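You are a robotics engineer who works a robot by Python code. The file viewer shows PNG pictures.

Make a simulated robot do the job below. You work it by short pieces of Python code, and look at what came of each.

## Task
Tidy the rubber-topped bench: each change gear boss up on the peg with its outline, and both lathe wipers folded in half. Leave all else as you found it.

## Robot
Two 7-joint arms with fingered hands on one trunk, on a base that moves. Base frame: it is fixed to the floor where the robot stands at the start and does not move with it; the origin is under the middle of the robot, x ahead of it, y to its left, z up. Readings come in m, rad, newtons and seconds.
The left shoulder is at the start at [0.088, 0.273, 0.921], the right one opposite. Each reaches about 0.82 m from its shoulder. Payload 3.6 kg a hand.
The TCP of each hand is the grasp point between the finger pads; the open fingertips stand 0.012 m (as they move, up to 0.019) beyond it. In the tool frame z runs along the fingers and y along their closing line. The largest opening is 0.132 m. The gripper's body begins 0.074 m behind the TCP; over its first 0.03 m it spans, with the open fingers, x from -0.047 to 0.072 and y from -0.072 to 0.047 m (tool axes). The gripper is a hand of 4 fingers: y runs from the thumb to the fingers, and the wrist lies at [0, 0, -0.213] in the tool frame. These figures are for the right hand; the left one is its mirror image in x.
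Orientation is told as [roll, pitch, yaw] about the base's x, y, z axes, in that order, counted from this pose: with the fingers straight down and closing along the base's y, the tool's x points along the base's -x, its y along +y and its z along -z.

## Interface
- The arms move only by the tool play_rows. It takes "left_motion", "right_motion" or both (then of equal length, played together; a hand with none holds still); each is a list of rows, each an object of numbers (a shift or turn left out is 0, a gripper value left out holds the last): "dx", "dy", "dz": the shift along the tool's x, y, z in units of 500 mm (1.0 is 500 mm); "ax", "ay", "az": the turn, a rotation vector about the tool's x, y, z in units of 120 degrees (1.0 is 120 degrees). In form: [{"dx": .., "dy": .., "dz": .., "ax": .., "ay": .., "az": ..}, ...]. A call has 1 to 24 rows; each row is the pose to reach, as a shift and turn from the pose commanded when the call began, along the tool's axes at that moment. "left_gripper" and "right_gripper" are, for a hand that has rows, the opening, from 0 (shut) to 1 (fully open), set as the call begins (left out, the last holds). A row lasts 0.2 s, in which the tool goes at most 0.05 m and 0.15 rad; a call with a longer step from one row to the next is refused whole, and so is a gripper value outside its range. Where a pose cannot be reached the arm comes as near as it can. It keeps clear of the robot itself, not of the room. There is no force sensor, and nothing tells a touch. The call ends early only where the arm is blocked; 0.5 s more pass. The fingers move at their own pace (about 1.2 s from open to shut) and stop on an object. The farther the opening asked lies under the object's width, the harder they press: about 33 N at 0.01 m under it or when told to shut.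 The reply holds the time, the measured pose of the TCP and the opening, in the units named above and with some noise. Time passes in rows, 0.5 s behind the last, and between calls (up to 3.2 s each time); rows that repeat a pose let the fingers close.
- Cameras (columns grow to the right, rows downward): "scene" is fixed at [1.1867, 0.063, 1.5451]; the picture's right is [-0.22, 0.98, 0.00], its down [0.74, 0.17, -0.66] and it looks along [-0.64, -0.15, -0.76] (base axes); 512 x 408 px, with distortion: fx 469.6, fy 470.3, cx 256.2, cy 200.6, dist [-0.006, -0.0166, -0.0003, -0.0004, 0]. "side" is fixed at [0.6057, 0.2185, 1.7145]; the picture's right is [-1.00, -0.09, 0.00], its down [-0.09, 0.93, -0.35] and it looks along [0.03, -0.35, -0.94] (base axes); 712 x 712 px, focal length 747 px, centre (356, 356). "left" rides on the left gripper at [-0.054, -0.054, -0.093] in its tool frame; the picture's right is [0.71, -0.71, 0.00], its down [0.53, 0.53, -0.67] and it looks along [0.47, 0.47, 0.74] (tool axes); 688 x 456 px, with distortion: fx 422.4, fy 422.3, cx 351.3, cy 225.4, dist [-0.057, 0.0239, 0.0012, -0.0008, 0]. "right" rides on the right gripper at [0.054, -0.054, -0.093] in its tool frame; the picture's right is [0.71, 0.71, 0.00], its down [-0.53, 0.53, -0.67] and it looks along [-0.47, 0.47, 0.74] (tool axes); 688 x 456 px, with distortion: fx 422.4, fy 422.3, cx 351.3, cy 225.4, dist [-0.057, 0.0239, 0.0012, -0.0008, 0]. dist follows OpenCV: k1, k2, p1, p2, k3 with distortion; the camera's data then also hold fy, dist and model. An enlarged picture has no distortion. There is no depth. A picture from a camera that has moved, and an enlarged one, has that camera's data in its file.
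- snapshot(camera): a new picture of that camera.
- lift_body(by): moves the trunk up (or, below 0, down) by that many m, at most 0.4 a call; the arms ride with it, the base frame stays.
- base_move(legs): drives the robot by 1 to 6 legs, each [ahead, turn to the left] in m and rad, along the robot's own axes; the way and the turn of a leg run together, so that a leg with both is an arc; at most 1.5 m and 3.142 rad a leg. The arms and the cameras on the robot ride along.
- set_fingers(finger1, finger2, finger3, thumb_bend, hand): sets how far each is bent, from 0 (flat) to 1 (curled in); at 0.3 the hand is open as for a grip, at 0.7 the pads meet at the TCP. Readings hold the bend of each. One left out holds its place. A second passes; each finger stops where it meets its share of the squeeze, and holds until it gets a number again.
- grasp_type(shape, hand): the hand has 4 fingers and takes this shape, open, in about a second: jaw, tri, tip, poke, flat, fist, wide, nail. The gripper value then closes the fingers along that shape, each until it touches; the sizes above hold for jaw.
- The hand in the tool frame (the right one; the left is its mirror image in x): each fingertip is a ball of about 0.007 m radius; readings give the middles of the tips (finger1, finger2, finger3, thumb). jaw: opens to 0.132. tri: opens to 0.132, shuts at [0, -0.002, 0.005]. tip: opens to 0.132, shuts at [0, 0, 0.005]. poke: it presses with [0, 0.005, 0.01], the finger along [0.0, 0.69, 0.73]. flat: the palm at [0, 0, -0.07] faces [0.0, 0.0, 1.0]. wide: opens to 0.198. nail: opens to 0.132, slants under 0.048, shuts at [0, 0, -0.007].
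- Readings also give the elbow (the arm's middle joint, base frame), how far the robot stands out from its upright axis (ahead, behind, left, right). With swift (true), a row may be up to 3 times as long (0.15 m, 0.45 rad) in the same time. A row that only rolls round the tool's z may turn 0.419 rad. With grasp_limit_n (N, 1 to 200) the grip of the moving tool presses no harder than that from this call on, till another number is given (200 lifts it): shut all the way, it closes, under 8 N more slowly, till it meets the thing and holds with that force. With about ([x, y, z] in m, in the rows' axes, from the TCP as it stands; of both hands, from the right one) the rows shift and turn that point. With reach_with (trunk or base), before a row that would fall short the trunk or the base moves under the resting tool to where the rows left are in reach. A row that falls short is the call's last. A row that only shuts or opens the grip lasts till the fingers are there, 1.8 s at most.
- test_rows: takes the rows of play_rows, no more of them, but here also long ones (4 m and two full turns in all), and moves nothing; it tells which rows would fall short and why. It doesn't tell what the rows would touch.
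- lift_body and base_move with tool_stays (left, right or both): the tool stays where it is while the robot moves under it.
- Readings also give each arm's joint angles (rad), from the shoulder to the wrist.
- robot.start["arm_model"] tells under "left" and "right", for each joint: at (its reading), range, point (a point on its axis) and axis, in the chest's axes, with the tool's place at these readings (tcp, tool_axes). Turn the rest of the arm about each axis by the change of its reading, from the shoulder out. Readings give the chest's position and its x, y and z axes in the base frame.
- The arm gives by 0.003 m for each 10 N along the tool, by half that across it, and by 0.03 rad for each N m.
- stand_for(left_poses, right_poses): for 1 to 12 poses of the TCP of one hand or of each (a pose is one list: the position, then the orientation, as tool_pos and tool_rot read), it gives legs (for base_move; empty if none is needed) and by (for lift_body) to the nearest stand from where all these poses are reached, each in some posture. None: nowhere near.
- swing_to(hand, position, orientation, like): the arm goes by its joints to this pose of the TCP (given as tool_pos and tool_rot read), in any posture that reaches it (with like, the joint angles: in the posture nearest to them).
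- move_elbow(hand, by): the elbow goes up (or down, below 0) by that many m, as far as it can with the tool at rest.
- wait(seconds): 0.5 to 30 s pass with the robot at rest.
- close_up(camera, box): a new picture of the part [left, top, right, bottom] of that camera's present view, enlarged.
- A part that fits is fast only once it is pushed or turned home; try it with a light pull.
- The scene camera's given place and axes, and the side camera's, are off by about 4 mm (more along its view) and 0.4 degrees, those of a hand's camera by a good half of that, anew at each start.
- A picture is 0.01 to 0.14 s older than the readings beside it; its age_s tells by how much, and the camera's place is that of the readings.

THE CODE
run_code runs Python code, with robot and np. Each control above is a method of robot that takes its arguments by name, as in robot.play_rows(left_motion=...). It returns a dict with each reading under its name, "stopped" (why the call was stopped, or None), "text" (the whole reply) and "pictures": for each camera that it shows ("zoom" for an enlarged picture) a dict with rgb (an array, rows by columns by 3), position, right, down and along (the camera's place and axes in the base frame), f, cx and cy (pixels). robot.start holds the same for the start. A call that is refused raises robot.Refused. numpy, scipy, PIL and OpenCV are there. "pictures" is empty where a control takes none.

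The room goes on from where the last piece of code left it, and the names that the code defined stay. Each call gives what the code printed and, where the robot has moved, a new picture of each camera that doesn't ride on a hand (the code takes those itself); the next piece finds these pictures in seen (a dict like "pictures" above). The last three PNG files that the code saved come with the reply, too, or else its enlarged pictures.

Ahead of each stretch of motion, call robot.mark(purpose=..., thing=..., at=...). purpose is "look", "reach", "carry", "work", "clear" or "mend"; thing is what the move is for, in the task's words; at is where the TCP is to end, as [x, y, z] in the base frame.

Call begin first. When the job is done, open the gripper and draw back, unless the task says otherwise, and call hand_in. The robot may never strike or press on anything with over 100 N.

Request:
begin()

```text
The code runs in /workdir/runs/start0.
time: 0.0
left_tool_pos: [0.4636, 0.2049, 0.9922]
left_tool_rot: [0.0, 0.003, 0.001]
left_grip_width: 0.1322
left_shape: jaw
left_bend: [0.3, 0.3, 0.3, 0.3]
left_fingertips: [[-0.0728, -0.0002, 0.0041], [0.0004, 0.0728, 0.0047], [0.0728, 0.0, 0.0056], [0.0, -0.0729, 0.0057]]
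left_joint angles: [2.168, 1.063, -1.14, 1.511, -1.084, 2.011, -0.485]
left_elbow: [0.3214, 0.4176, 1.0734]
right_tool_pos: [0.462, -0.137, 1.0997]
right_tool_rot: [0.0, 0.002, 0.0]
right_grip_width: 0.1318
right_shape: jaw
right_bend: [0.3, 0.3, 0.3, 0.3]
right_fingertips: [[0.0716, 0.0001, 0.0051], [0.0002, 0.0724, 0.0059], [-0.0727, 0.0004, 0.005], [-0.0009, -0.0733, 0.0052]]
right_joint angles: [2.672, 0.777, -1.728, 0.974, 2.384, -2.011, -0.754]
right_elbow: [0.2757, -0.3083, 1.1729]
trunk travel left (down, up): [-0.175, 0.501]
robot x, y, heading: [0.0011, -0.0016, 0.001]
stands out: [0.545, 0.251, 0.487, 0.384]
chest position: [0.0463, -0.0002, 0.8973]
chest axes: [[0.976, 0.0, -0.2179], [0.0, 1.0, 0.0], [0.2179, 0.0, 0.976]]
at 0 s; pictures: scene, side
```

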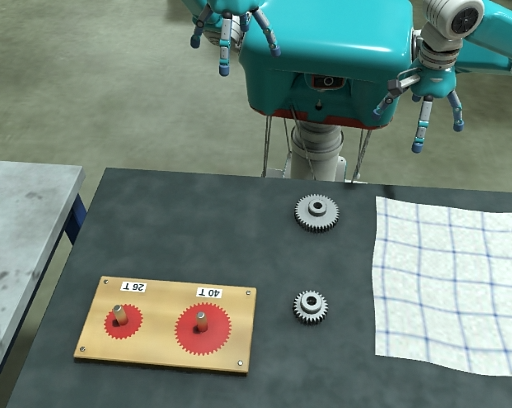

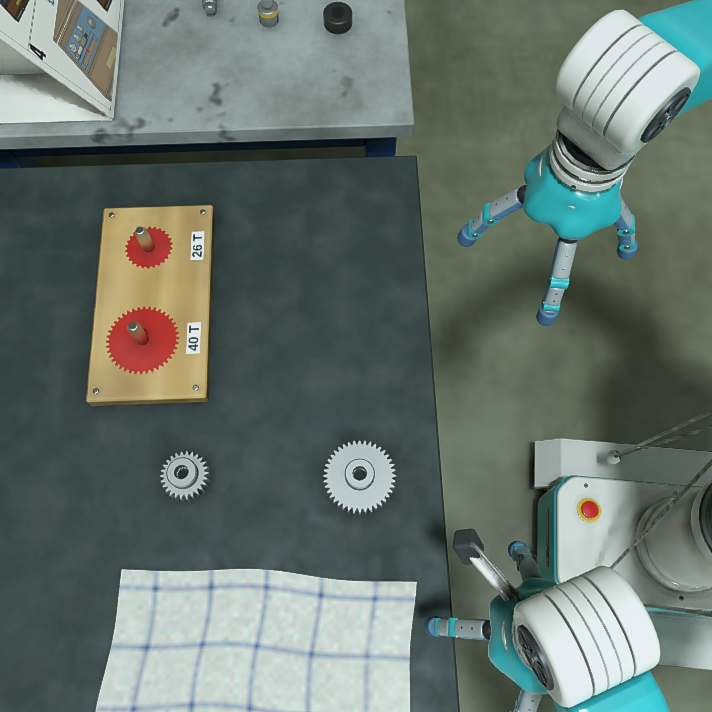

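```python
from PIL import Image
import cv2, json
print(robot.start.keys())
for k,v in robot.start.items():
    if k not in('pictures','text'): print(k, v)
for c,p in robot.start['pictures'].items():
    print(c,{k:v for k,v in p.items() if k!='rgb'})
L=robot.snapshot(camera='left'); R=robot.snapshot(camera='right')
for n,r in (('left',L),('right',R)):
    p=r['pictures'][n]; Image.fromarray(p['rgb']).save(n+'.png'); print({k:v for k,v in p.items() if k!='rgb'})
```

```text
dict_keys(['stopped', 'text', 'time', 'left_tool_pos', 'left_tool_rot', 'left_grip_width', 'left_shape', 'left_bend', 'left_fingertips', 'left_joint angles', 'left_elbow', 'right_tool_pos', 'right_tool_rot', 'right_grip_width', 'right_shape', 'right_bend', 'right_fingertips', 'right_joint angles', 'right_elbow', 'trunk travel left (down, up)', 'robot x, y, heading', 'stands out', 'chest position', 'chest axes', 'pictures', 'arm_model'])
stopped None
time 0.0
left_tool_pos [0.4636, 0.2049, 0.9922]
left_tool_rot [0.0, 0.003, 0.001]
left_grip_width 0.1322
left_shape jaw
left_bend [0.3, 0.3, 0.3, 0.3]
left_fingertips [[-0.0728, -0.0002, 0.0041], [0.0004, 0.0728, 0.0047], [0.0728, 0.0, 0.0056], [0.0, -0.0729, 0.0057]]
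left_joint angles [2.168, 1.063, -1.14, 1.511, -1.084, 2.011, -0.485]
left_elbow [0.3214, 0.4176, 1.0734]
right_tool_pos [0.462, -0.137, 1.0997]
right_tool_rot [0.0, 0.002, 0.0]
right_grip_width 0.1318
right_shape jaw
right_bend [0.3, 0.3, 0.3, 0.3]
right_fingertips [[0.0716, 0.0001, 0.0051], [0.0002, 0.0724, 0.0059], [-0.0727, 0.0004, 0.005], [-0.0009, -0.0733, 0.0052]]
right_joint angles [2.672, 0.777, -1.728, 0.974, 2.384, -2.011, -0.754]
right_elbow [0.2757, -0.3083, 1.1729]
trunk travel left (down, up) [-0.175, 0.501]
robot x, y, heading [0.0011, -0.0016, 0.001]
stands out [0.545, 0.251, 0.487, 0.384]
chest position [0.0463, -0.0002, 0.8973]
chest axes [[0.976, 0.0, -0.2179], [0.0, 1.0, 0.0], [0.2179, 0.0, 0.976]]
arm_model {'left': {'at': [2.16735, 1.06291, -1.14005, 1.51058, -1.0835, 2.01097, -0.48555], 'range': [[-1.15192, 2.96706], [-0.40143, 2.56563], [-2.56563, 2.56563], [0.03491, 2.51327], [-2.86234, 2.86234], [-2.00713, 2.00713], [-3.00197, 3.00197]], 'point': [[0.0187, 0.2146, 0.0013], [0.0353, 0.2733, 0.0313], [0.0912, 0.3239, 0.0868], [0.23, 0.4175, 0.2301], [0.2763, 0.361, 0.2933], [0.3389, 0.2043, 0.3928], [0.3509, 0.2043, 0.3391]], 'axis': [[0.0003, -0.9553, -0.2955], [-0.5627, -0.2445, 0.7897], [-0.5973, -0.5401, -0.5929], [0.7499, -0.1141, -0.6516], [-0.3197, 0.7998, -0.508], [0.8629, 0.4672, 0.1926], [-0.2178, 0.0, 0.976]], 'slides': [False, False, False, False, False, False, False], 'tcp': [0.3853, 0.2043, 0.185], 'tool_axes': [[-0.976, -0.0005, -0.2178], [-0.0005, 1.0, -0.0002], [0.2178, 0.0, -0.976]]}, 'right': {'at': [2.67158, 0.77737, -1.72805, 0.97389, 2.38464, -2.01149, -0.75451], 'range': [[-1.15192, 2.96706], [-0.40143, 2.56563], [-2.56563, 2.56563], [0.03491, 2.51327], [-2.86234, 2.86234], [-2.00713, 2.00713], [-3.00197, 3.00197]], 'point':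 [[0.0187, -0.2146, 0.0013], [0.0278, -0.2714, 0.0376], [0.0653, -0.2906, 0.1212], [0.163, -0.308, 0.3179], [0.2142, -0.2676, 0.3893], [0.3142, -0.1384, 0.4972], [0.3262, -0.1384, 0.4436]], 'axis': [[-0.0003, -0.9553, 0.2955], [0.892, -0.1338, -0.4317], [0.4013, -0.205, 0.8927], [-0.8484, 0.284, 0.4466], [0.511, 0.6595, 0.5513], [0.7115, -0.6844, 0.1592], [0.2183, -0.0001, -0.9759]], 'slides': [False, False, False, False, False, False, False], 'tcp': [0.3607, -0.1384, 0.2895], 'tool_axes': [[-0.9759, -0.0008, -0.2183], [-0.0007, 1.0, -0.0002], [0.2183, -0.0001, -0.9759]]}}
scene {'position': array([1.1867, 0.063 , 1.5451]), 'right': array([-0.2218,  0.9751,  0.    ]), 'down': array([ 0.7367,  0.1675, -0.6551]), 'along': array([-0.6388, -0.1453, -0.7555]), 'f': 469.6, 'cx': 256.2, 'cy': 200.6, 'fy': 470.3, 'dist': array([-0.006 , -0.0166, -0.0003, -0.0004,  0.    ]), 'model': 'radial', 'age_s': 0.04}
right {'position': array([ 0.4097, -0.193 ,  1.1939]), 'right': array([-0.7076,  0.7066, -0.0012]), 'down': array([0.525 , 0.5269, 0.6685]), 'along': array([ 0.4729,  0.4724, -0.7438]), 'f': 422.4, 'cx': 351.3, 'cy': 225.4, 'fy': 422.3, 'dist': array([-0.057 ,  0.0239,  0.0012, -0.0008,  0.    ]), 'model': 'radial', 'age_s': 0.025}
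left {'position': array([0.5182, 0.1507, 1.0861]), 'right': array([-0.7073, -0.7069,  0.0027]), 'down': array([-0.524 ,  0.5268,  0.6692]), 'along': array([-0.4745,  0.4719, -0.743 ]), 'f': 422.4, 'cx': 351.3, 'cy': 225.4, 'fy': 422.3, 'dist': array([-0.057 ,  0.0239,  0.0012, -0.0008,  0.    ]), 'model': 'radial', 'age_s': 0.028}
side {'position': array([0.6057, 0.2185, 1.7145]), 'right': array([-0.9958, -0.0918,  0.    ]), 'down': array([-0.086 ,  0.9332, -0.349 ]), 'along': array([ 0.032 , -0.3475, -0.9371]), 'f': 747.1, 'cx': 356.0, 'cy': 356.0, 'age_s': 0.035}
{'position': array([0.5182, 0.1507, 1.0861]), 'right': array([-0.7073, -0.7069,  0.0027]), 'down': array([-0.524 ,  0.5268,  0.6692]), 'along': array([-0.4745,  0.4719, -0.743 ]), 'f': 422.4, 'cx': 351.3, 'cy': 225.4, 'fy': 422.3, 'dist': array([-0.057 ,  0.0239,  0.0012, -0.0008,  0.    ]), 'model': 'radial', 'age_s': 0.028}
{'position': array([ 0.4097, -0.193 ,  1.1939]), 'right': array([-0.7076,  0.7066, -0.0012]), 'down': array([0.525 , 0.5269, 0.6685]), 'along': array([ 0.4729,  0.4724, -0.7438]), 'f': 422.4, 'cx': 351.3, 'cy': 225.4, 'fy': 422.3, 'dist': array([-0.057 ,  0.0239,  0.0012, -0.0008,  0.    ]), 'model': 'radial', 'age_s': 0.025}
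at 0 s; pictures: left.png, right.png
```

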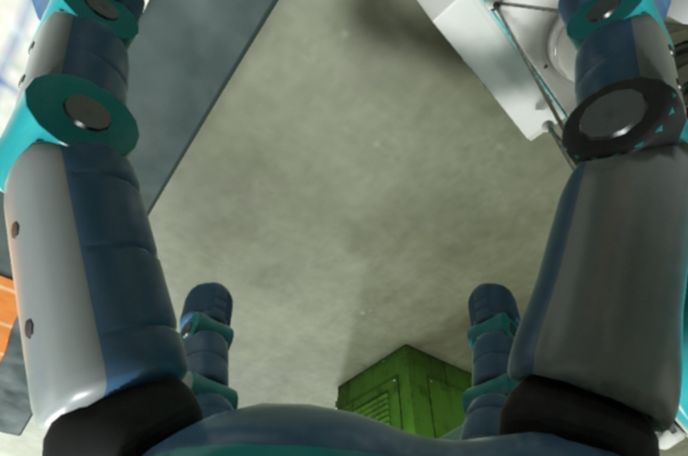

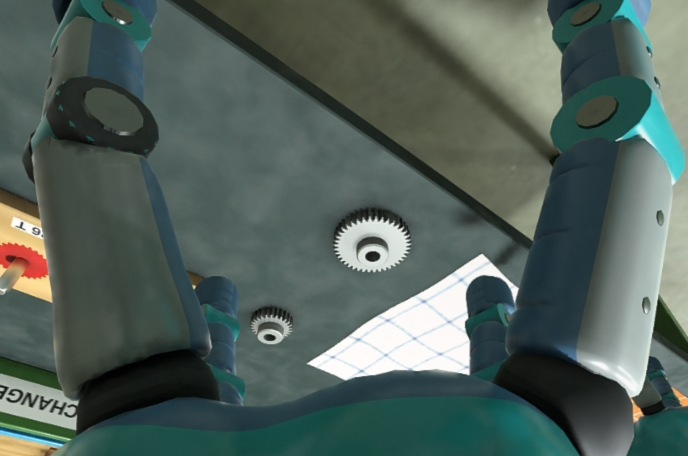

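```python
from scipy.spatial.transform import Rotation as Rot
def ray(p,u,v):
    fx=p['f']; fy=p.get('fy',fx)
    if p.get('dist') is not None:
        K=np.array([[fx,0,p['cx']],[0,fy,p['cy']],[0,0,1.]])
        x,y=cv2.undistortPoints(np.array([[[u,v]]],float),K,np.array(p['dist'],float))[0,0]
    else: x=(u-p['cx'])/fx; y=(v-p['cy'])/fy
    d=x*np.array(p['right'])+y*np.array(p['down'])+np.array(p['along'])
    return np.array(p['position']),d/np.linalg.norm(d)
def onz(p,u,v,z):
    o,d=ray(p,u,v); return o+d*(z-o[2])/d[2]
def proj(p,X):
    X=np.atleast_2d(X)-np.array(p['position'])
    c=np.stack([X@p['right'],X@p['down'],X@p['along']],1)
    fx=p['f']; fy=p.get('fy',fx)
    K=np.array([[fx,0,p['cx']],[0,fy,p['cy']],[0,0,1.]])
    d=np.array(p['dist'],float) if p.get('dist') is not None else np.zeros(5)
    return cv2.projectPoints(c,np.zeros(3),np.zeros(3),K,d)[0][:,0]
def tri(*obs):
    A=np.zeros((3,3));b=np.zeros(3);rs=[]
    for p,u,v in obs:
        o,d=ray(p,u,v);M=np.eye(3)-np.outer(d,d);A+=M;b+=M@o;rs.append((o,M))
    X=np.linalg.solve(A,b)
    return X,[float(np.linalg.norm(M@(X-o))) for o,M in rs]
def zoom(cam,box,name=None):
    r=robot.close_up(camera=cam,box=list(map(int,box))); p=r['pictures']['zoom']
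    if name: Image.fromarray(p['rgb']).save(name+'.png')
    return p
def snap(cam,name=None):
    p=robot.snapshot(camera=cam)['pictures'][cam]
    if name: Image.fromarray(p['rgb']).save(name+'.png')
    return p
np.set_printoptions(precision=4,suppress=True)
S0=robot.start['pictures']; R0=R['pictures']['right']; L0=L['pictures']['left']
zb_side=zoom('side',[70,190,290,410],'a')
zb_scene=zoom('scene',[60,250,270,400],'b')
zg_scene=zoom('scene',[250,180,400,330],'c')
for z in (zb_side,zb_scene,zg_scene): print(z['rgb'].shape,{k:v for k,v in z.items() if k!='rgb'})
```

```text
(712, 712, 3) {'position': array([0.6057, 0.2185, 1.7145]), 'right': array([-0.9958, -0.0918,  0.    ]), 'down': array([-0.086 ,  0.9332, -0.349 ]), 'along': array([ 0.032 , -0.3475, -0.9371]), 'f': 2417.9, 'cx': 925.6, 'cy': 537.2, 'age_s': 0.035}
(410, 512, 3) {'position': array([1.1867, 0.063 , 1.5451]), 'right': array([-0.2218,  0.9751,  0.    ]), 'down': array([ 0.7367,  0.1675, -0.6551]), 'along': array([-0.6388, -0.1453, -0.7555]), 'f': 1140.6, 'cx': 478.2, 'cy': -98.1, 'age_s': 0.04}
(410, 512, 3) {'position': array([1.1867, 0.063 , 1.5451]), 'right': array([-0.2218,  0.9751,  0.    ]), 'down': array([ 0.7367,  0.1675, -0.6551]), 'along': array([-0.6388, -0.1453, -0.7555]), 'f': 1281.8, 'cx': 67.7, 'cy': 56.0, 'age_s': 0.04}
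at 0 s; pictures: a.png, b.png, c.png
```

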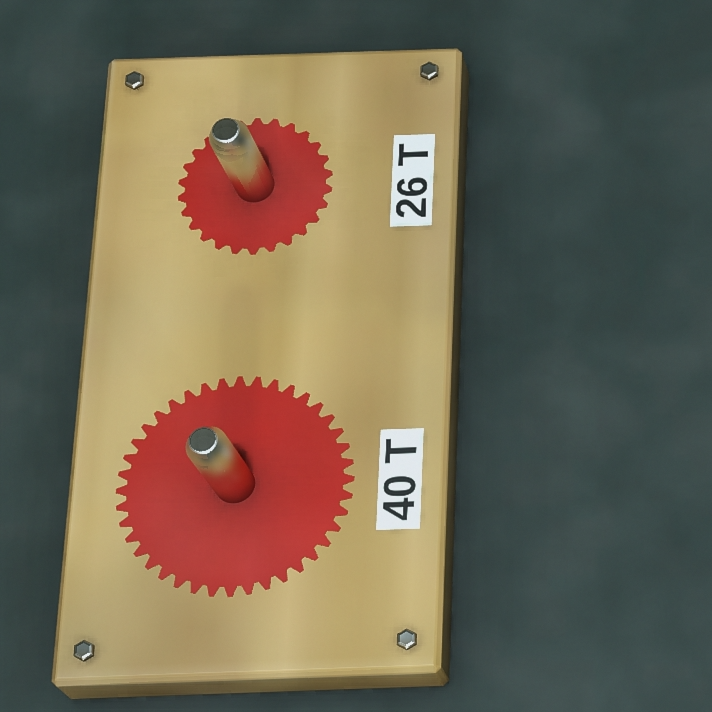

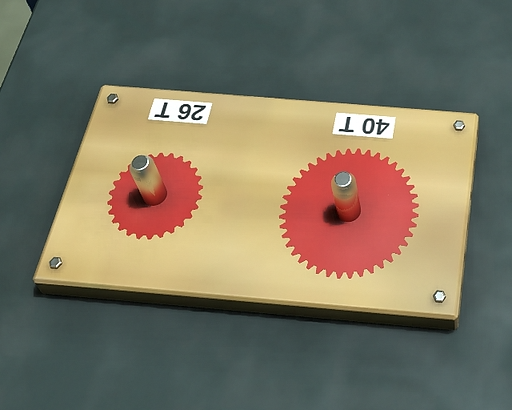

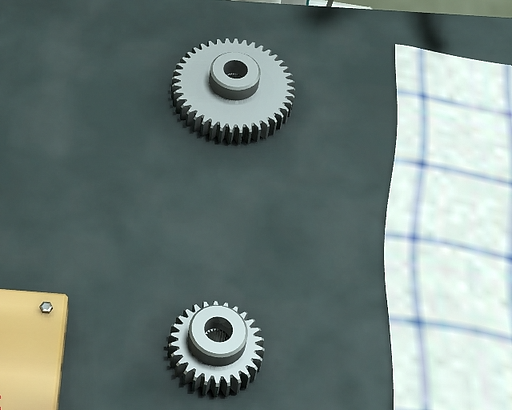

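```python
zG_side=zoom('side',[300,417,420,537],'a')
zg_side=zoom('side',[125,416,245,536],'b')
zG_scene=zoom('scene',[275,178,361,247],'c')
```

```text
at 0 s; pictures: a.png, b.png, c.png
```

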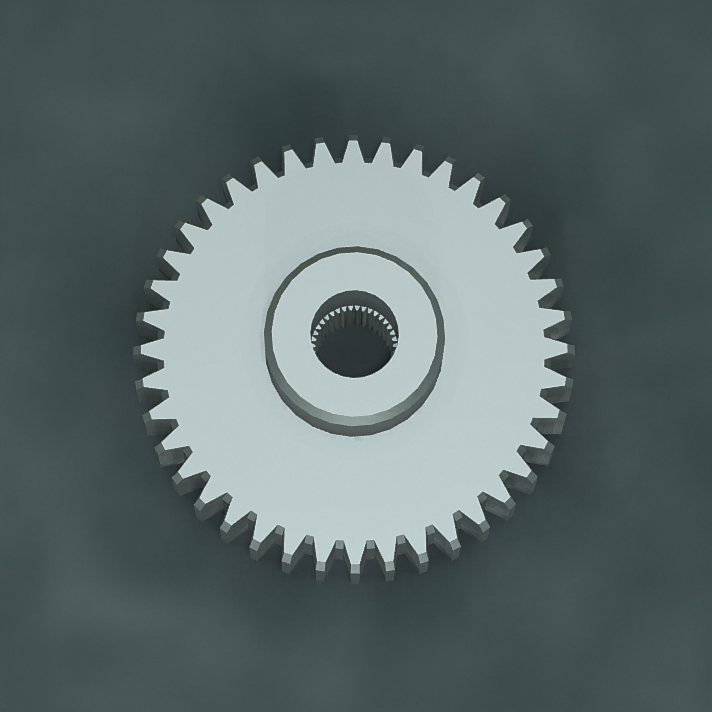

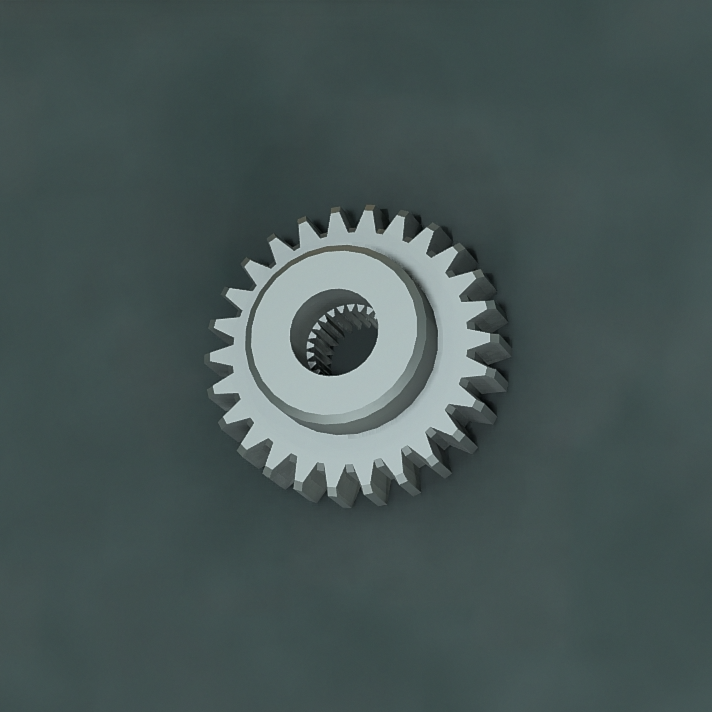

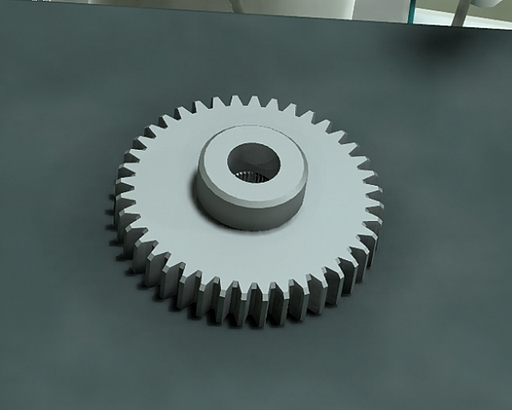

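```python
zg_scene=zoom('scene',[268,272,354,341],'a')
zp_scene=zoom('scene',[80,283,166,352],'b')
zP_scene=zoom('scene',[160,291,246,360],'c')
```

```text
at 0 s; pictures: a.png, b.png, c.png
```

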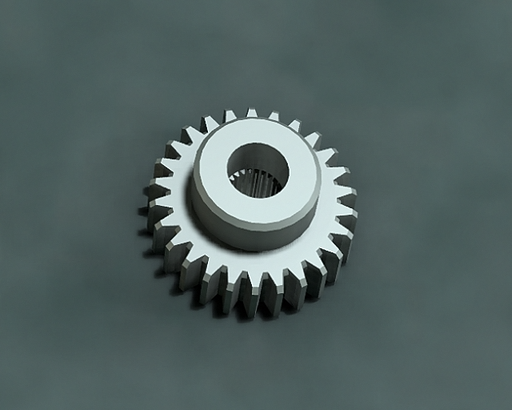

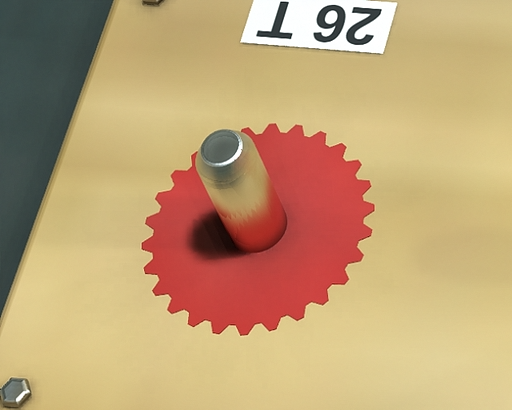

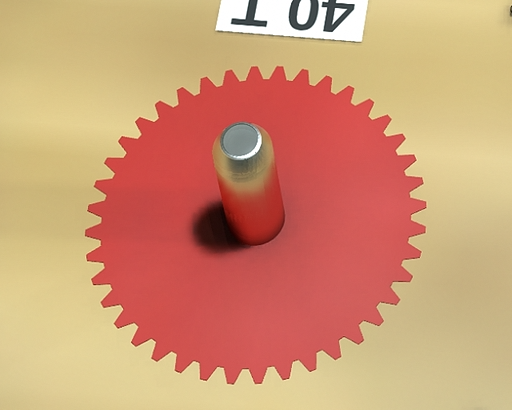

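```python
zp_side=zoom('side',[88,185,208,305],'a')
zP_side=zoom('side',[83,278,203,398],'b')
zr=zoom('right',[230,190,440,360],'c')
```

```text
at 0 s; pictures: a.png, b.png, c.png
```

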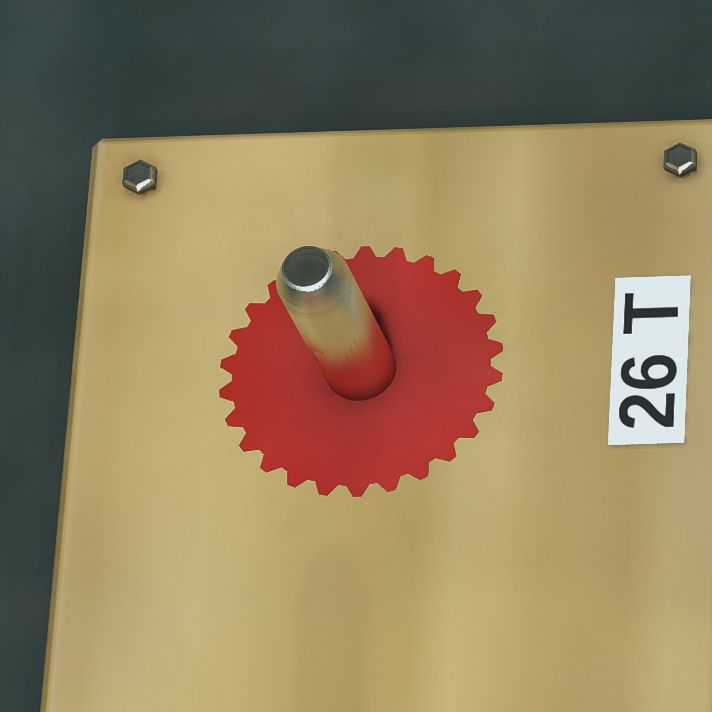

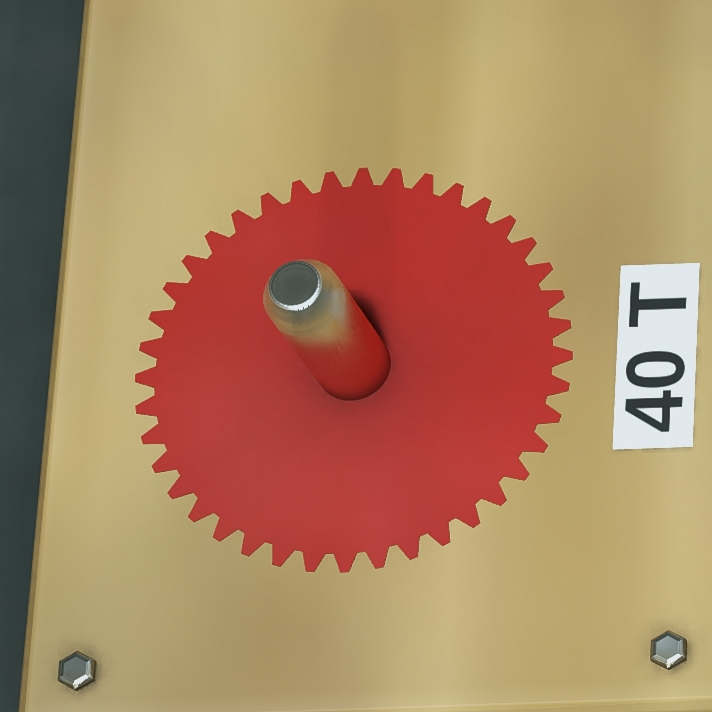

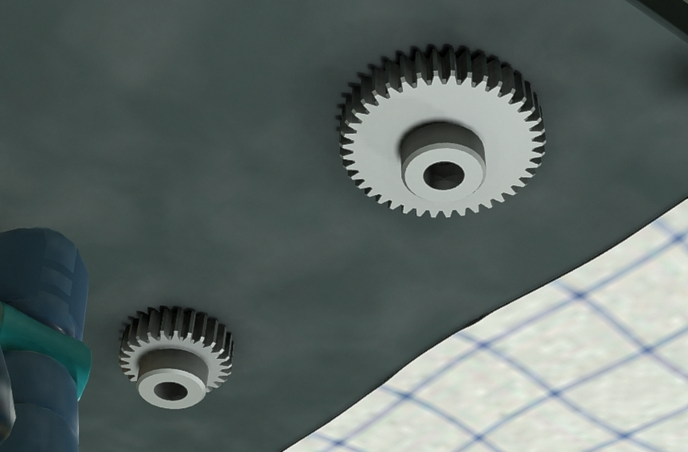

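```python
obsG=[(zG_side,354.5,334),(zG_scene,254,162.5),(zr,444,175.5)]
obsg=[(zg_side,334,332.5),(zg_scene,258,170.5),(zr,171,391)]
obsP=[(zP_side,295,284),(zP_scene,240.5,140)]
obsp=[(zp_side,306.5,268),(zp_scene,221.5,148.5)]
for n,o in (('G',obsG),('g',obsg),('P',obsP),('p',obsp)):
    print(n,tri(*o))
    if len(o)==3:
        print('  ',tri(o[0],o[1]),tri(o[0],o[2]),tri(o[1],o[2]))
print('Pbase',tri((zP_side,354,367),(zP_scene,256,220)))
print('pbase',tri((zp_side,361.5,371),(zp_scene,258.5,228)))
for a,b in (((134,79),(56,262.5)),((429,70.5),(112,98.5)),((83.5,650),(439.5,296.5)),((406,638.5),(459,125))):
    print('bolt',tri((zb_side,*a),(zb_scene,*b)))
print('cloth',tri((S0['side'],416.5,582),(S0['scene'],376,196.5),(R0,483,254)))
print('cloth',tri((S0['side'],121.5,570),(S0['scene'],375,354.5),(R0,307,363)))
print('table',tri((S0['side'],416.5,156),(S0['scene'],106,168)))
```

```text
G (array([0.6179, 0.0493, 0.8877]), [0.001514357770637625, 0.0005196645757800415, 0.0018063688627353565])
   (array([0.6169, 0.0499, 0.8871]), [0.0005391816157294756, 0.0005391816157295149]) (array([0.6183, 0.0495, 0.8868]), [0.0015978374968457726, 0.0015978374968458288]) (array([0.6185, 0.0486, 0.8883]), [0.000983822123006918, 0.0009838221230069797])
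g (array([0.8152, 0.0663, 0.8881]), [0.0012259534865109668, 0.0011898983020628272, 0.0018276893458582125])
   (array([0.8149, 0.0673, 0.8895]), [0.0005436628661078485, 0.0005436628661078103]) (array([0.8167, 0.0664, 0.8863]), [0.0011116636856776212, 0.0011116636856774794]) (array([0.8148, 0.0655, 0.8884]), [0.00135785116845043, 0.0013578511684505692])
P (array([ 0.8914, -0.0877,  0.9228]), [0.0005656565249235979, 0.0005656565249235271])
p (array([ 0.9078, -0.2112,  0.9219]), [0.001491397191072485, 0.0014913971910725243])
Pbase (array([ 0.8915, -0.0876,  0.8797]), [0.0005611550110516259, 0.0005611550110516799])
pbase (array([ 0.9077, -0.2112,  0.879 ]), [0.0014156862442164075, 0.001415686244216314])
bolt (array([ 0.9632, -0.2514,  0.8823]), [0.0020929987010282146, 0.0020929987010282762])
bolt (array([ 0.8486, -0.2679,  0.8798]), [0.001653805270451948, 0.0016538052704517688])
bolt (array([ 0.9327, -0.0185,  0.8827]), [0.00029028720727160485, 0.00029028720727163396])
bolt (array([ 0.8179, -0.034 ,  0.8814]), [0.00016665997865612545, 0.00016665997865616033])
cloth (array([0.5455, 0.1573, 0.8595]), [0.0019399356613056672, 0.0009918385503492355, 0.0016183528396392383])
cloth (array([0.8685, 0.1738, 0.8595]), [0.002475168066613626, 0.00205021666780821, 0.0025824368807848305])
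table (array([ 0.5796, -0.3986,  0.8499]), [0.0021303245373200047, 0.002130324537319956])
at 0 s; pictures: none, as the robot has not moved
```

```python
def ortho(p,x0=0.35,x1=1.3,y0=-0.5,y1=1.2,z=0.86,res=0.002,grid=0.1):
    # picture: up = +x, left = +y
    xs=np.arange(x1,x0,-res); ys=np.arange(y1,y0,-res)
    X,Y=np.meshgrid(xs,ys,indexing='ij')
    P=np.stack([X,Y,np.full_like(X,z)],-1).reshape(-1,3)-np.array(p['position'])
    cx_,cy_,cz_=P@p['right'],P@p['down'],P@p['along']
    x=cx_/cz_;y=cy_/cz_;r2=x*x+y*y
    if p.get('dist') is not None:
        k1,k2,p1,p2,k3=p['dist'];f=1+k1*r2+k2*r2**2+k3*r2**3
        x,y=x*f+2*p1*x*y+p2*(r2+2*x*x),y*f+p1*(r2+2*y*y)+2*p2*x*y
    u=p['f']*x+p['cx'];v=p.get('fy',p['f'])*y+p['cy']
    bad=(cz_<=0)|(r2>1.6);u[bad]=-10
    im=cv2.remap(np.ascontiguousarray(p['rgb']),u.reshape(X.shape).astype('f4'),v.reshape(X.shape).astype('f4'),cv2.INTER_LINEAR)
    if grid:
        for gx in np.arange(np.ceil(x0/grid)*grid,x1,grid):
            r=int(round((x1-gx)/res));ov=im.copy();cv2.line(ov,(0,r),(im.shape[1],r),(255,255,0),1);im=cv2.addWeighted(ov,.35,im,.65,0);cv2.putText(im,'%.2f'%gx,(2,r-2),0,.4,(255,0,255),1)
        for gy in np.arange(np.ceil(y0/grid)*grid,y1,grid):
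            c=int(round((y1-gy)/res));ov=im.copy();cv2.line(ov,(c,0),(c,im.shape[0]),(255,255,0),1);im=cv2.addWeighted(ov,.35,im,.65,0);cv2.putText(im,'%.2f'%gy,(c+2,10),0,.4,(255,0,255),1)
    return im
Image.fromarray(np.vstack([ortho(S0['scene']),ortho(S0['side'])])).save('a.png')
Image.fromarray(np.vstack([ortho(L0),ortho(R0)])).save('b.png')
zoom('scene',[220,60,420,220],'c')
for z in (0.05,0.1,0.2,0.3): print(z,onz(S0['side'],535,442,z),onz(S0['side'],540,520,z))
print(tri((S0['side'],589,509),(L0,560,20)))
def show(r):
    print({k:v for k,v in r.items() if k not in ('pictures','text')})
pp=lambda x,y,z,yaw=0:[x,y,z,0,0,yaw]
show(robot.stand_for(right_poses=[pp(.618,.049,.88),pp(.815,.066,.88),pp(.891,-.088,.96),pp(.908,-.211,.96),pp(.891,-.088,.89),pp(.908,-.211,.89)]))
```

```text
0.05 [ 0.237  -0.2279  0.05  ] [ 0.2245 -0.0529  0.05  ]
0.1 [ 0.2481 -0.2145  0.1   ] [ 0.236  -0.0447  0.1   ]
0.2 [ 0.2702 -0.1876  0.2   ] [ 0.2589 -0.0284  0.2   ]
0.3 [ 0.2924 -0.1608  0.3   ] [ 0.2818 -0.0121  0.3   ]
(array([0.3301, 0.0729, 0.7498]), [0.03139917435315544, 0.031399174353155444])
{'stopped': None, 'legs': [[0.0, -0.244], [0.3092, 0.0], [0.0, 0.768]], 'by': 0.0}
at 0 s; pictures: scene, side, a.png, b.png, c.png
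```

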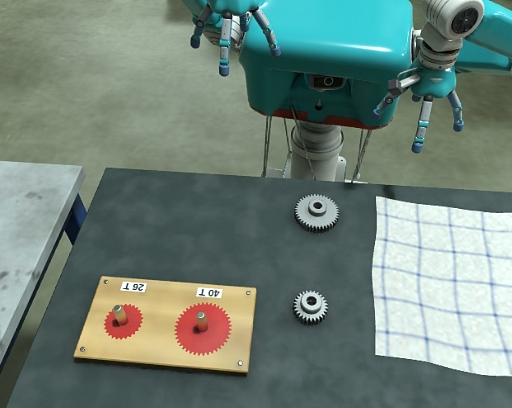

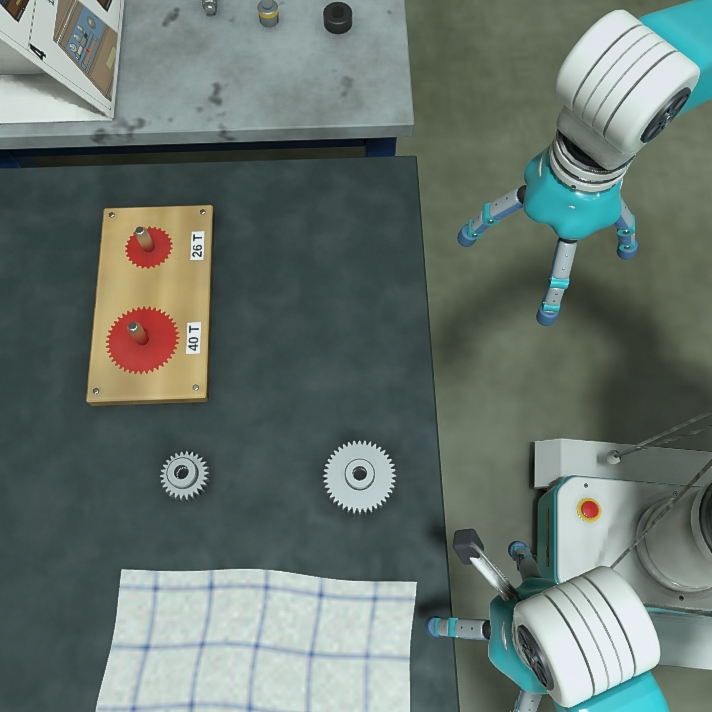

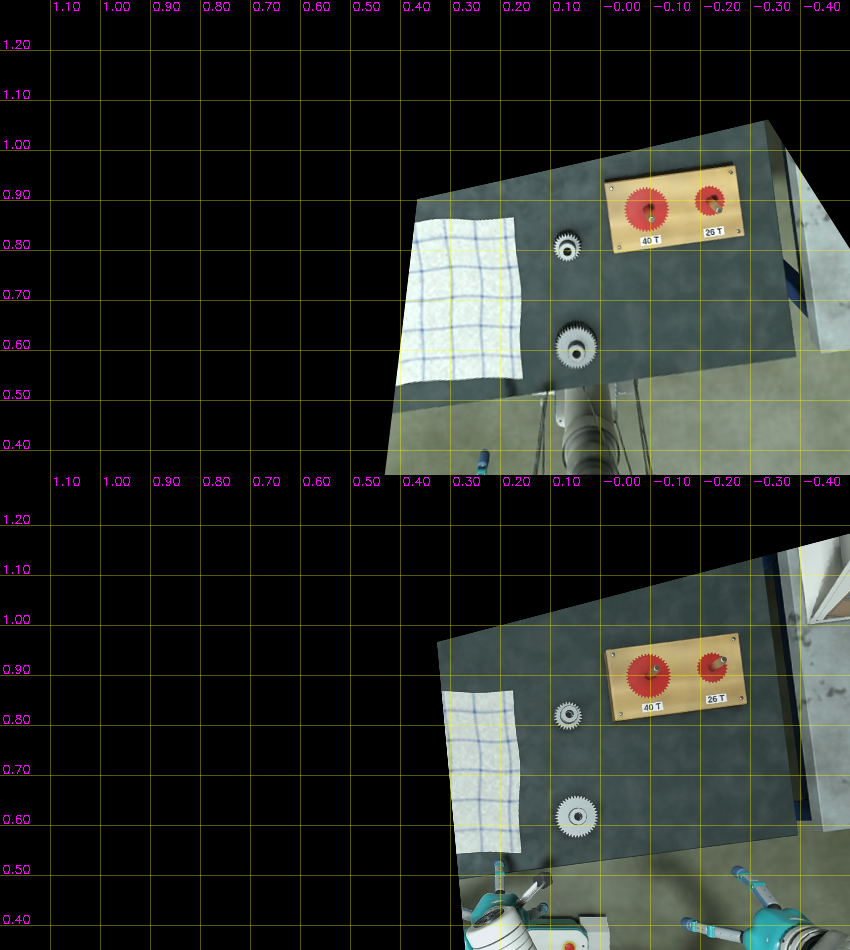

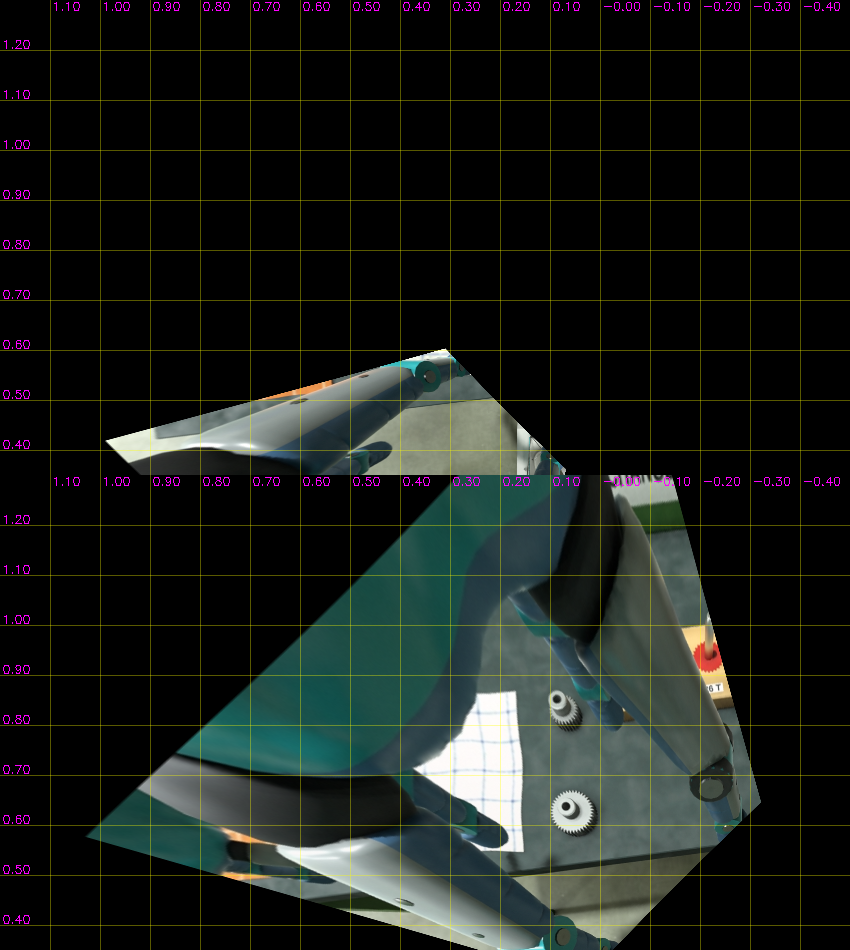

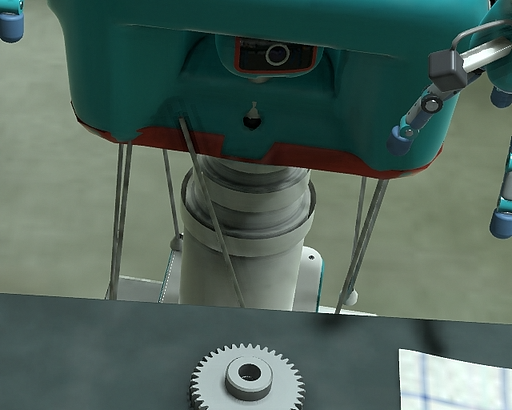

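```python
from scipy.optimize import least_squares
AM=robot.start['arm_model']
def fk(h,q,full=False):
    m=AM[h];Rm=np.eye(3);t=np.zeros(3);pts=[]
    for i in range(7):
        a=np.array(m['axis'][i]);a=a/np.linalg.norm(a);p=np.array(m['point'][i])
        pts.append(Rm@p+t)
        Ri=Rot.from_rotvec(a*(q[i]-m['at'][i])).as_matrix()
        t=t+Rm@(p-Ri@p);Rm=Rm@Ri
    T=np.array(m['tool_axes'])
    P=Rm@np.array(m['tcp'])+t;RR=Rm@T.T
    return (P,RR,np.array(pts)) if full else (P,RR)
R0T=np.diag([-1.,1,-1])
def rpy2R(r): return Rot.from_euler('xyz',r).as_matrix()@R0T
def R2rpy(Rm): return Rot.from_matrix(Rm@R0T.T).as_euler('xyz')
st=robot.start
C=np.array(st['chest axes']).T;c=np.array(st['chest position'])
for h in ('left','right'):
    P,RR,pts=fk(h,st[h+'_joint angles'],True)
    print(c+C@P,st[h+'_tool_pos']);print(C@RR);print(pts@C.T+c)
    print(np.linalg.norm(np.diff(pts,axis=0),axis=1))
    print(fk(h,[0]*7,True))
show(robot.test_rows(right_motion=[{'dx':-0.3,'dz':0.4}]))
print(robot.test_rows(right_motion=[{'dx':-0.3,'dz':0.4}])['text'])
print(robot.stand_for(right_poses=[pp(.618,.049,.88),pp(.815,.066,.88),pp(.908,-.211,.96),pp(.85,.19,.865),pp(.56,.18,.88)],left_poses=[pp(.84,.47,.865),pp(.55,.46,.88)])['text'])
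```

```text
[0.4626 0.2041 0.9941] [0.4636, 0.2049, 0.9922]
[[-1.     -0.0008  0.001 ]
 [-0.0008  1.      0.0004]
 [-0.001   0.0003 -1.    ]]
[[0.0648 0.2144 0.8945]
 [0.0876 0.2731 0.9202]
 [0.1542 0.3237 0.9622]
 [0.3208 0.4173 1.0719]
 [0.3797 0.3607 1.1235]
 [0.4624 0.204  1.2071]
 [0.4624 0.204  1.152 ]]
[0.068  0.0936 0.2204 0.0966 0.1959 0.055 ]
(array([ 0.0198,  0.2826, -0.8117]), array([[ 0.0001,  1.    ,  0.0013],
       [ 1.    , -0.    ,  0.    ],
       [ 0.    ,  0.0012, -1.    ]]), array([[ 0.0187,  0.2146,  0.0013],
       [ 0.0187,  0.2826,  0.0013],
       [ 0.0188,  0.2826, -0.0923],
       [ 0.0483,  0.2826, -0.3107],
       [ 0.0193,  0.2826, -0.4029],
       [ 0.0195,  0.2826, -0.5988],
       [ 0.0196,  0.2826, -0.6538]]))
[ 0.4615 -0.1384  1.1013] [0.462, -0.137, 1.0997]
[[-1.     -0.0004  0.0015]
 [-0.0005  1.     -0.0005]
 [-0.0015 -0.0004 -1.    ]]
[[ 0.0648 -0.2148  0.8945]
 [ 0.0816 -0.2716  0.9279]
 [ 0.1364 -0.2908  1.0014]
 [ 0.2746 -0.3081  1.1721]
 [ 0.3401 -0.2676  1.2307]
 [ 0.4611 -0.1383  1.3142]
 [ 0.4612 -0.1384  1.2593]]
[0.068  0.0936 0.2203 0.0967 0.1958 0.0549]
(array([ 0.0196, -0.2826, -0.8115]), array([[-0.0001,  1.    ,  0.0012],
       [ 1.    ,  0.    , -0.0001],
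       [-0.0001,  0.0013, -1.    ]]), array([[ 0.0187, -0.2146,  0.0013],
       [ 0.0187, -0.2826,  0.0013],
       [ 0.0188, -0.2826, -0.0923],
       [ 0.0483, -0.2827, -0.3106],
       [ 0.0191, -0.2826, -0.4028],
       [ 0.0193, -0.2825, -0.5986],
       [ 0.0194, -0.2825, -0.6536]]))
{'stopped': None, 'every row is in reach': '', 'right fingertips at the last pose, as now bent (base frame)': [[0.54, -0.138, 0.896], [0.612, -0.066, 0.896], [0.684, -0.138, 0.896], [0.612, -0.211, 0.896]]}
every row is in reach
right fingertips at the last pose, as now bent (base frame): [[0.54, -0.138, 0.896], [0.612, -0.066, 0.896], [0.684, -0.138, 0.896], [0.612, -0.211, 0.896]]
legs: [[0.0, 0.38], [0.4039, 0.0], [0.0, -0.119]]
by: 0.3
at 0 s; pictures: scene, side
```

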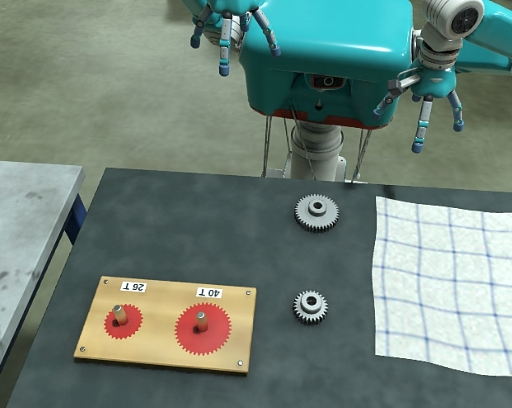

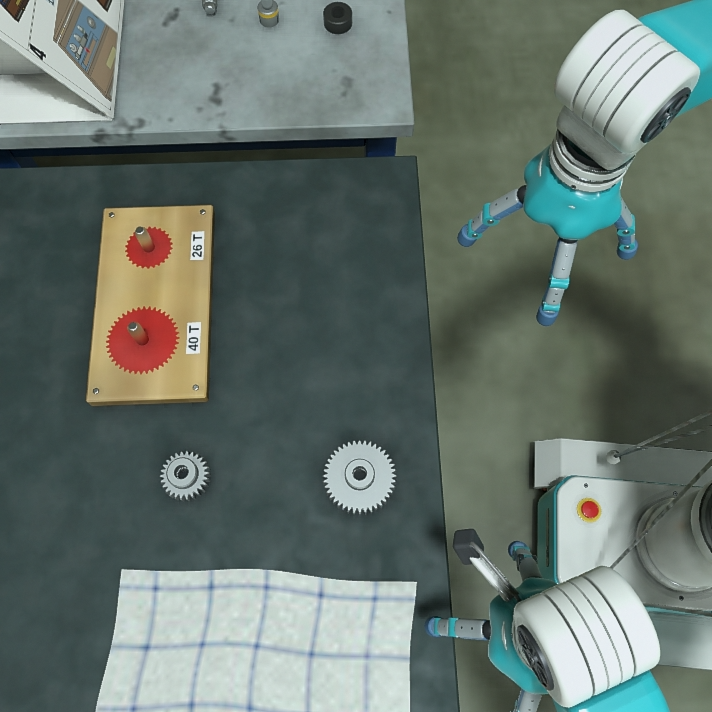

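```python
# keep start pictures of the fingertips for camera calibration
cal0={'side_R':zoom('side',[440,215,660,345]),'side_L':zoom('side',[410,520,560,670]),'scene_R':zoom('scene',[180,0,300,96]),'scene_L':zoom('scene',[365,70,485,166])}
robot.mark(purpose='reach',thing='change gears on the bench',at=[0.462,-0.137,1.38])
r=robot.lift_body(by=0.28); show(r); last=r
R1=snap('right','a'); L1=snap('left','b')
```

```text
{'stopped': None, 'time': 4.0, 'left_tool_pos': [0.4647, 0.2049, 1.2711], 'left_tool_rot': [0.002, -0.003, 0.0], 'left_grip_width': 0.1322, 'left_shape': 'jaw', 'left_bend': [0.3, 0.3, 0.3, 0.3], 'left_fingertips': [[-0.0728, -0.0002, 0.0041], [0.0004, 0.0728, 0.0047], [0.0728, 0.0, 0.0056], [0.0, -0.0729, 0.0057]], 'left_joint angles': [1.955, 0.929, -1.155, 1.323, -1.173, 2.007, -0.627], 'left_elbow': [0.2903, 0.3982, 1.3549], 'right_tool_pos': [0.4628, -0.1388, 1.3783], 'right_tool_rot': [0.0, 0.0, 0.0], 'right_grip_width': 0.1318, 'right_shape': 'jaw', 'right_bend': [0.3, 0.3, 0.3, 0.3], 'right_fingertips': [[0.0716, 0.0001, 0.0051], [0.0002, 0.0724, 0.0059], [-0.0727, 0.0004, 0.005], [-0.0009, -0.0733, 0.0052]], 'right_joint angles': [2.473, 0.579, -1.969, 0.675, 2.517, -2.005, -1.0], 'right_elbow': [0.2434, -0.2585, 1.4519], 'trunk travel left (down, up)': [-0.455, 0.221], 'robot x, y, heading': [0.0011, -0.0016, 0.001], 'stands out': [0.545, 0.251, 0.466, 0.339], 'chest position': [0.0065, 0.0013, 1.1772], 'chest axes': [[0.9998, 0.0, -0.0209], [0.0, 1.0, 0.0], [0.0209, 0.0, 0.9998]]}
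at 4 s; pictures: scene, side, a.png, b.png
```

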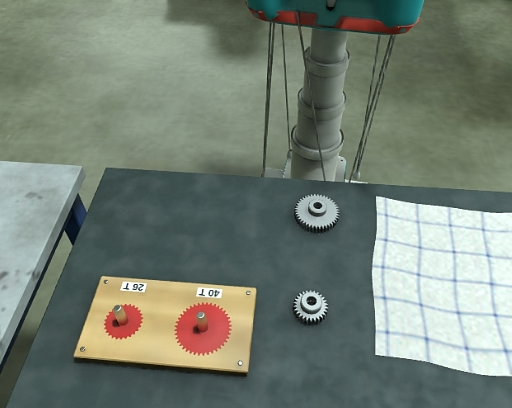

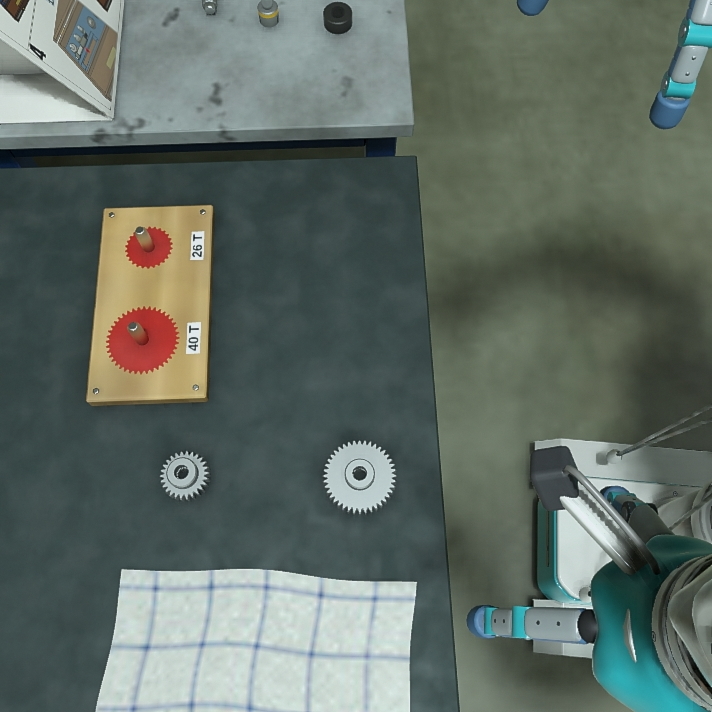

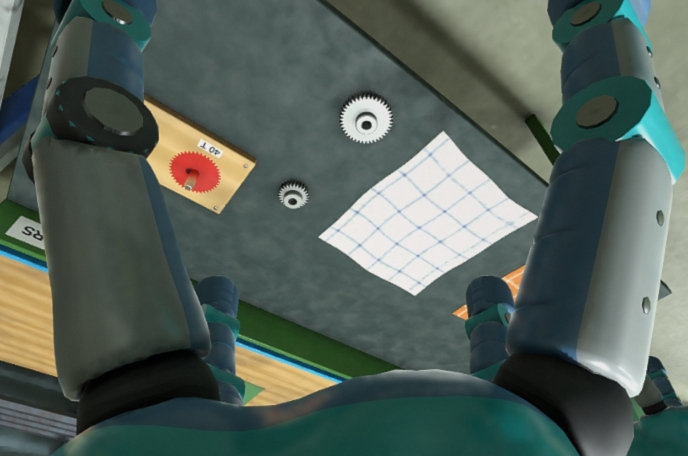

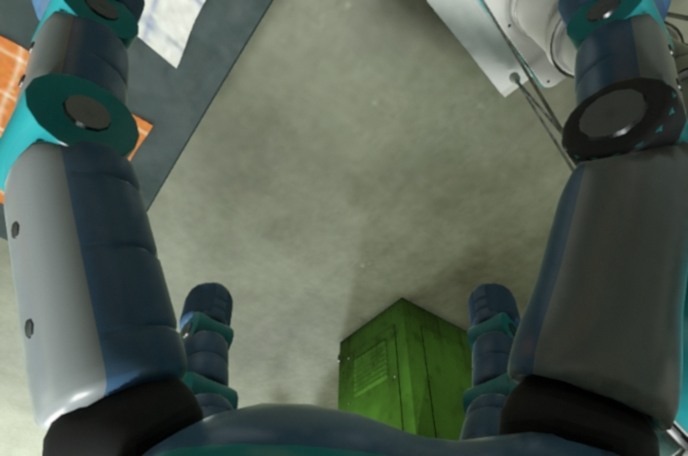

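```python
Image.fromarray(np.vstack([ortho(L1),ortho(R1)])).save('a.png')
zf=zoom('right',[440,60,620,220],'b')
for z in (0,0.05,0.1): print(z,onz(R1,527,118,z),onz(R1,553,165,z))
for uv in ((443,131),(319,237),(415,295),(538,217),(453,314)): print(uv,onz(R1,*uv,0.86))
for uv in ((177,68),(152,126)): print(uv,onz(L1,*uv,0.86))
print('locker',tri((L0,406,345),(L1,402,298)), onz(L1,402,298,0), onz(L1,340,343,0),onz(L1,470,332,0))
print('base', [onz(S0['side'],535,655,z) for z in (0.05,0.1,0.2)], tri((S0['side'],535,442),(L1,505,97)))
zoom('side',[500,420,712,680],'c')
```

```text
0 [0.4728 0.8285 0.    ] [0.5047 1.1017 0.    ]
0.05 [0.4707 0.7938 0.05  ] [0.5015 1.0577 0.05  ]
0.1 [0.4685 0.759  0.1   ] [0.4982 1.0137 0.1   ]
(443, 131) [0.5465 0.1549 0.86  ]
(319, 237) [0.8667 0.1723 0.86  ]
(415, 295) [0.8476 0.4515 0.86  ]
(538, 217) [0.5276 0.4357 0.86  ]
(453, 314) [0.8289 0.5741 0.86  ]
(177, 68) [0.5312 0.4389 0.86  ]
(152, 126) [0.5147 0.5334 0.86  ]
locker (array([-0.8599,  1.172 ,  0.0222]), [0.0009837290985746222, 0.0009837290985743924]) [-0.8821  1.1897  0.    ] [-0.9473  1.7165  0.    ] [-1.3895  1.1163  0.    ]
base [array([0.2331, 0.2247, 0.05  ]), array([0.2443, 0.2245, 0.1   ]), array([0.2667, 0.2241, 0.2   ])] (array([0.5432, 0.1427, 1.414 ]), [0.0059241829522908756, 0.005924182952290933])
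at 4 s; pictures: a.png, b.png, c.png
```

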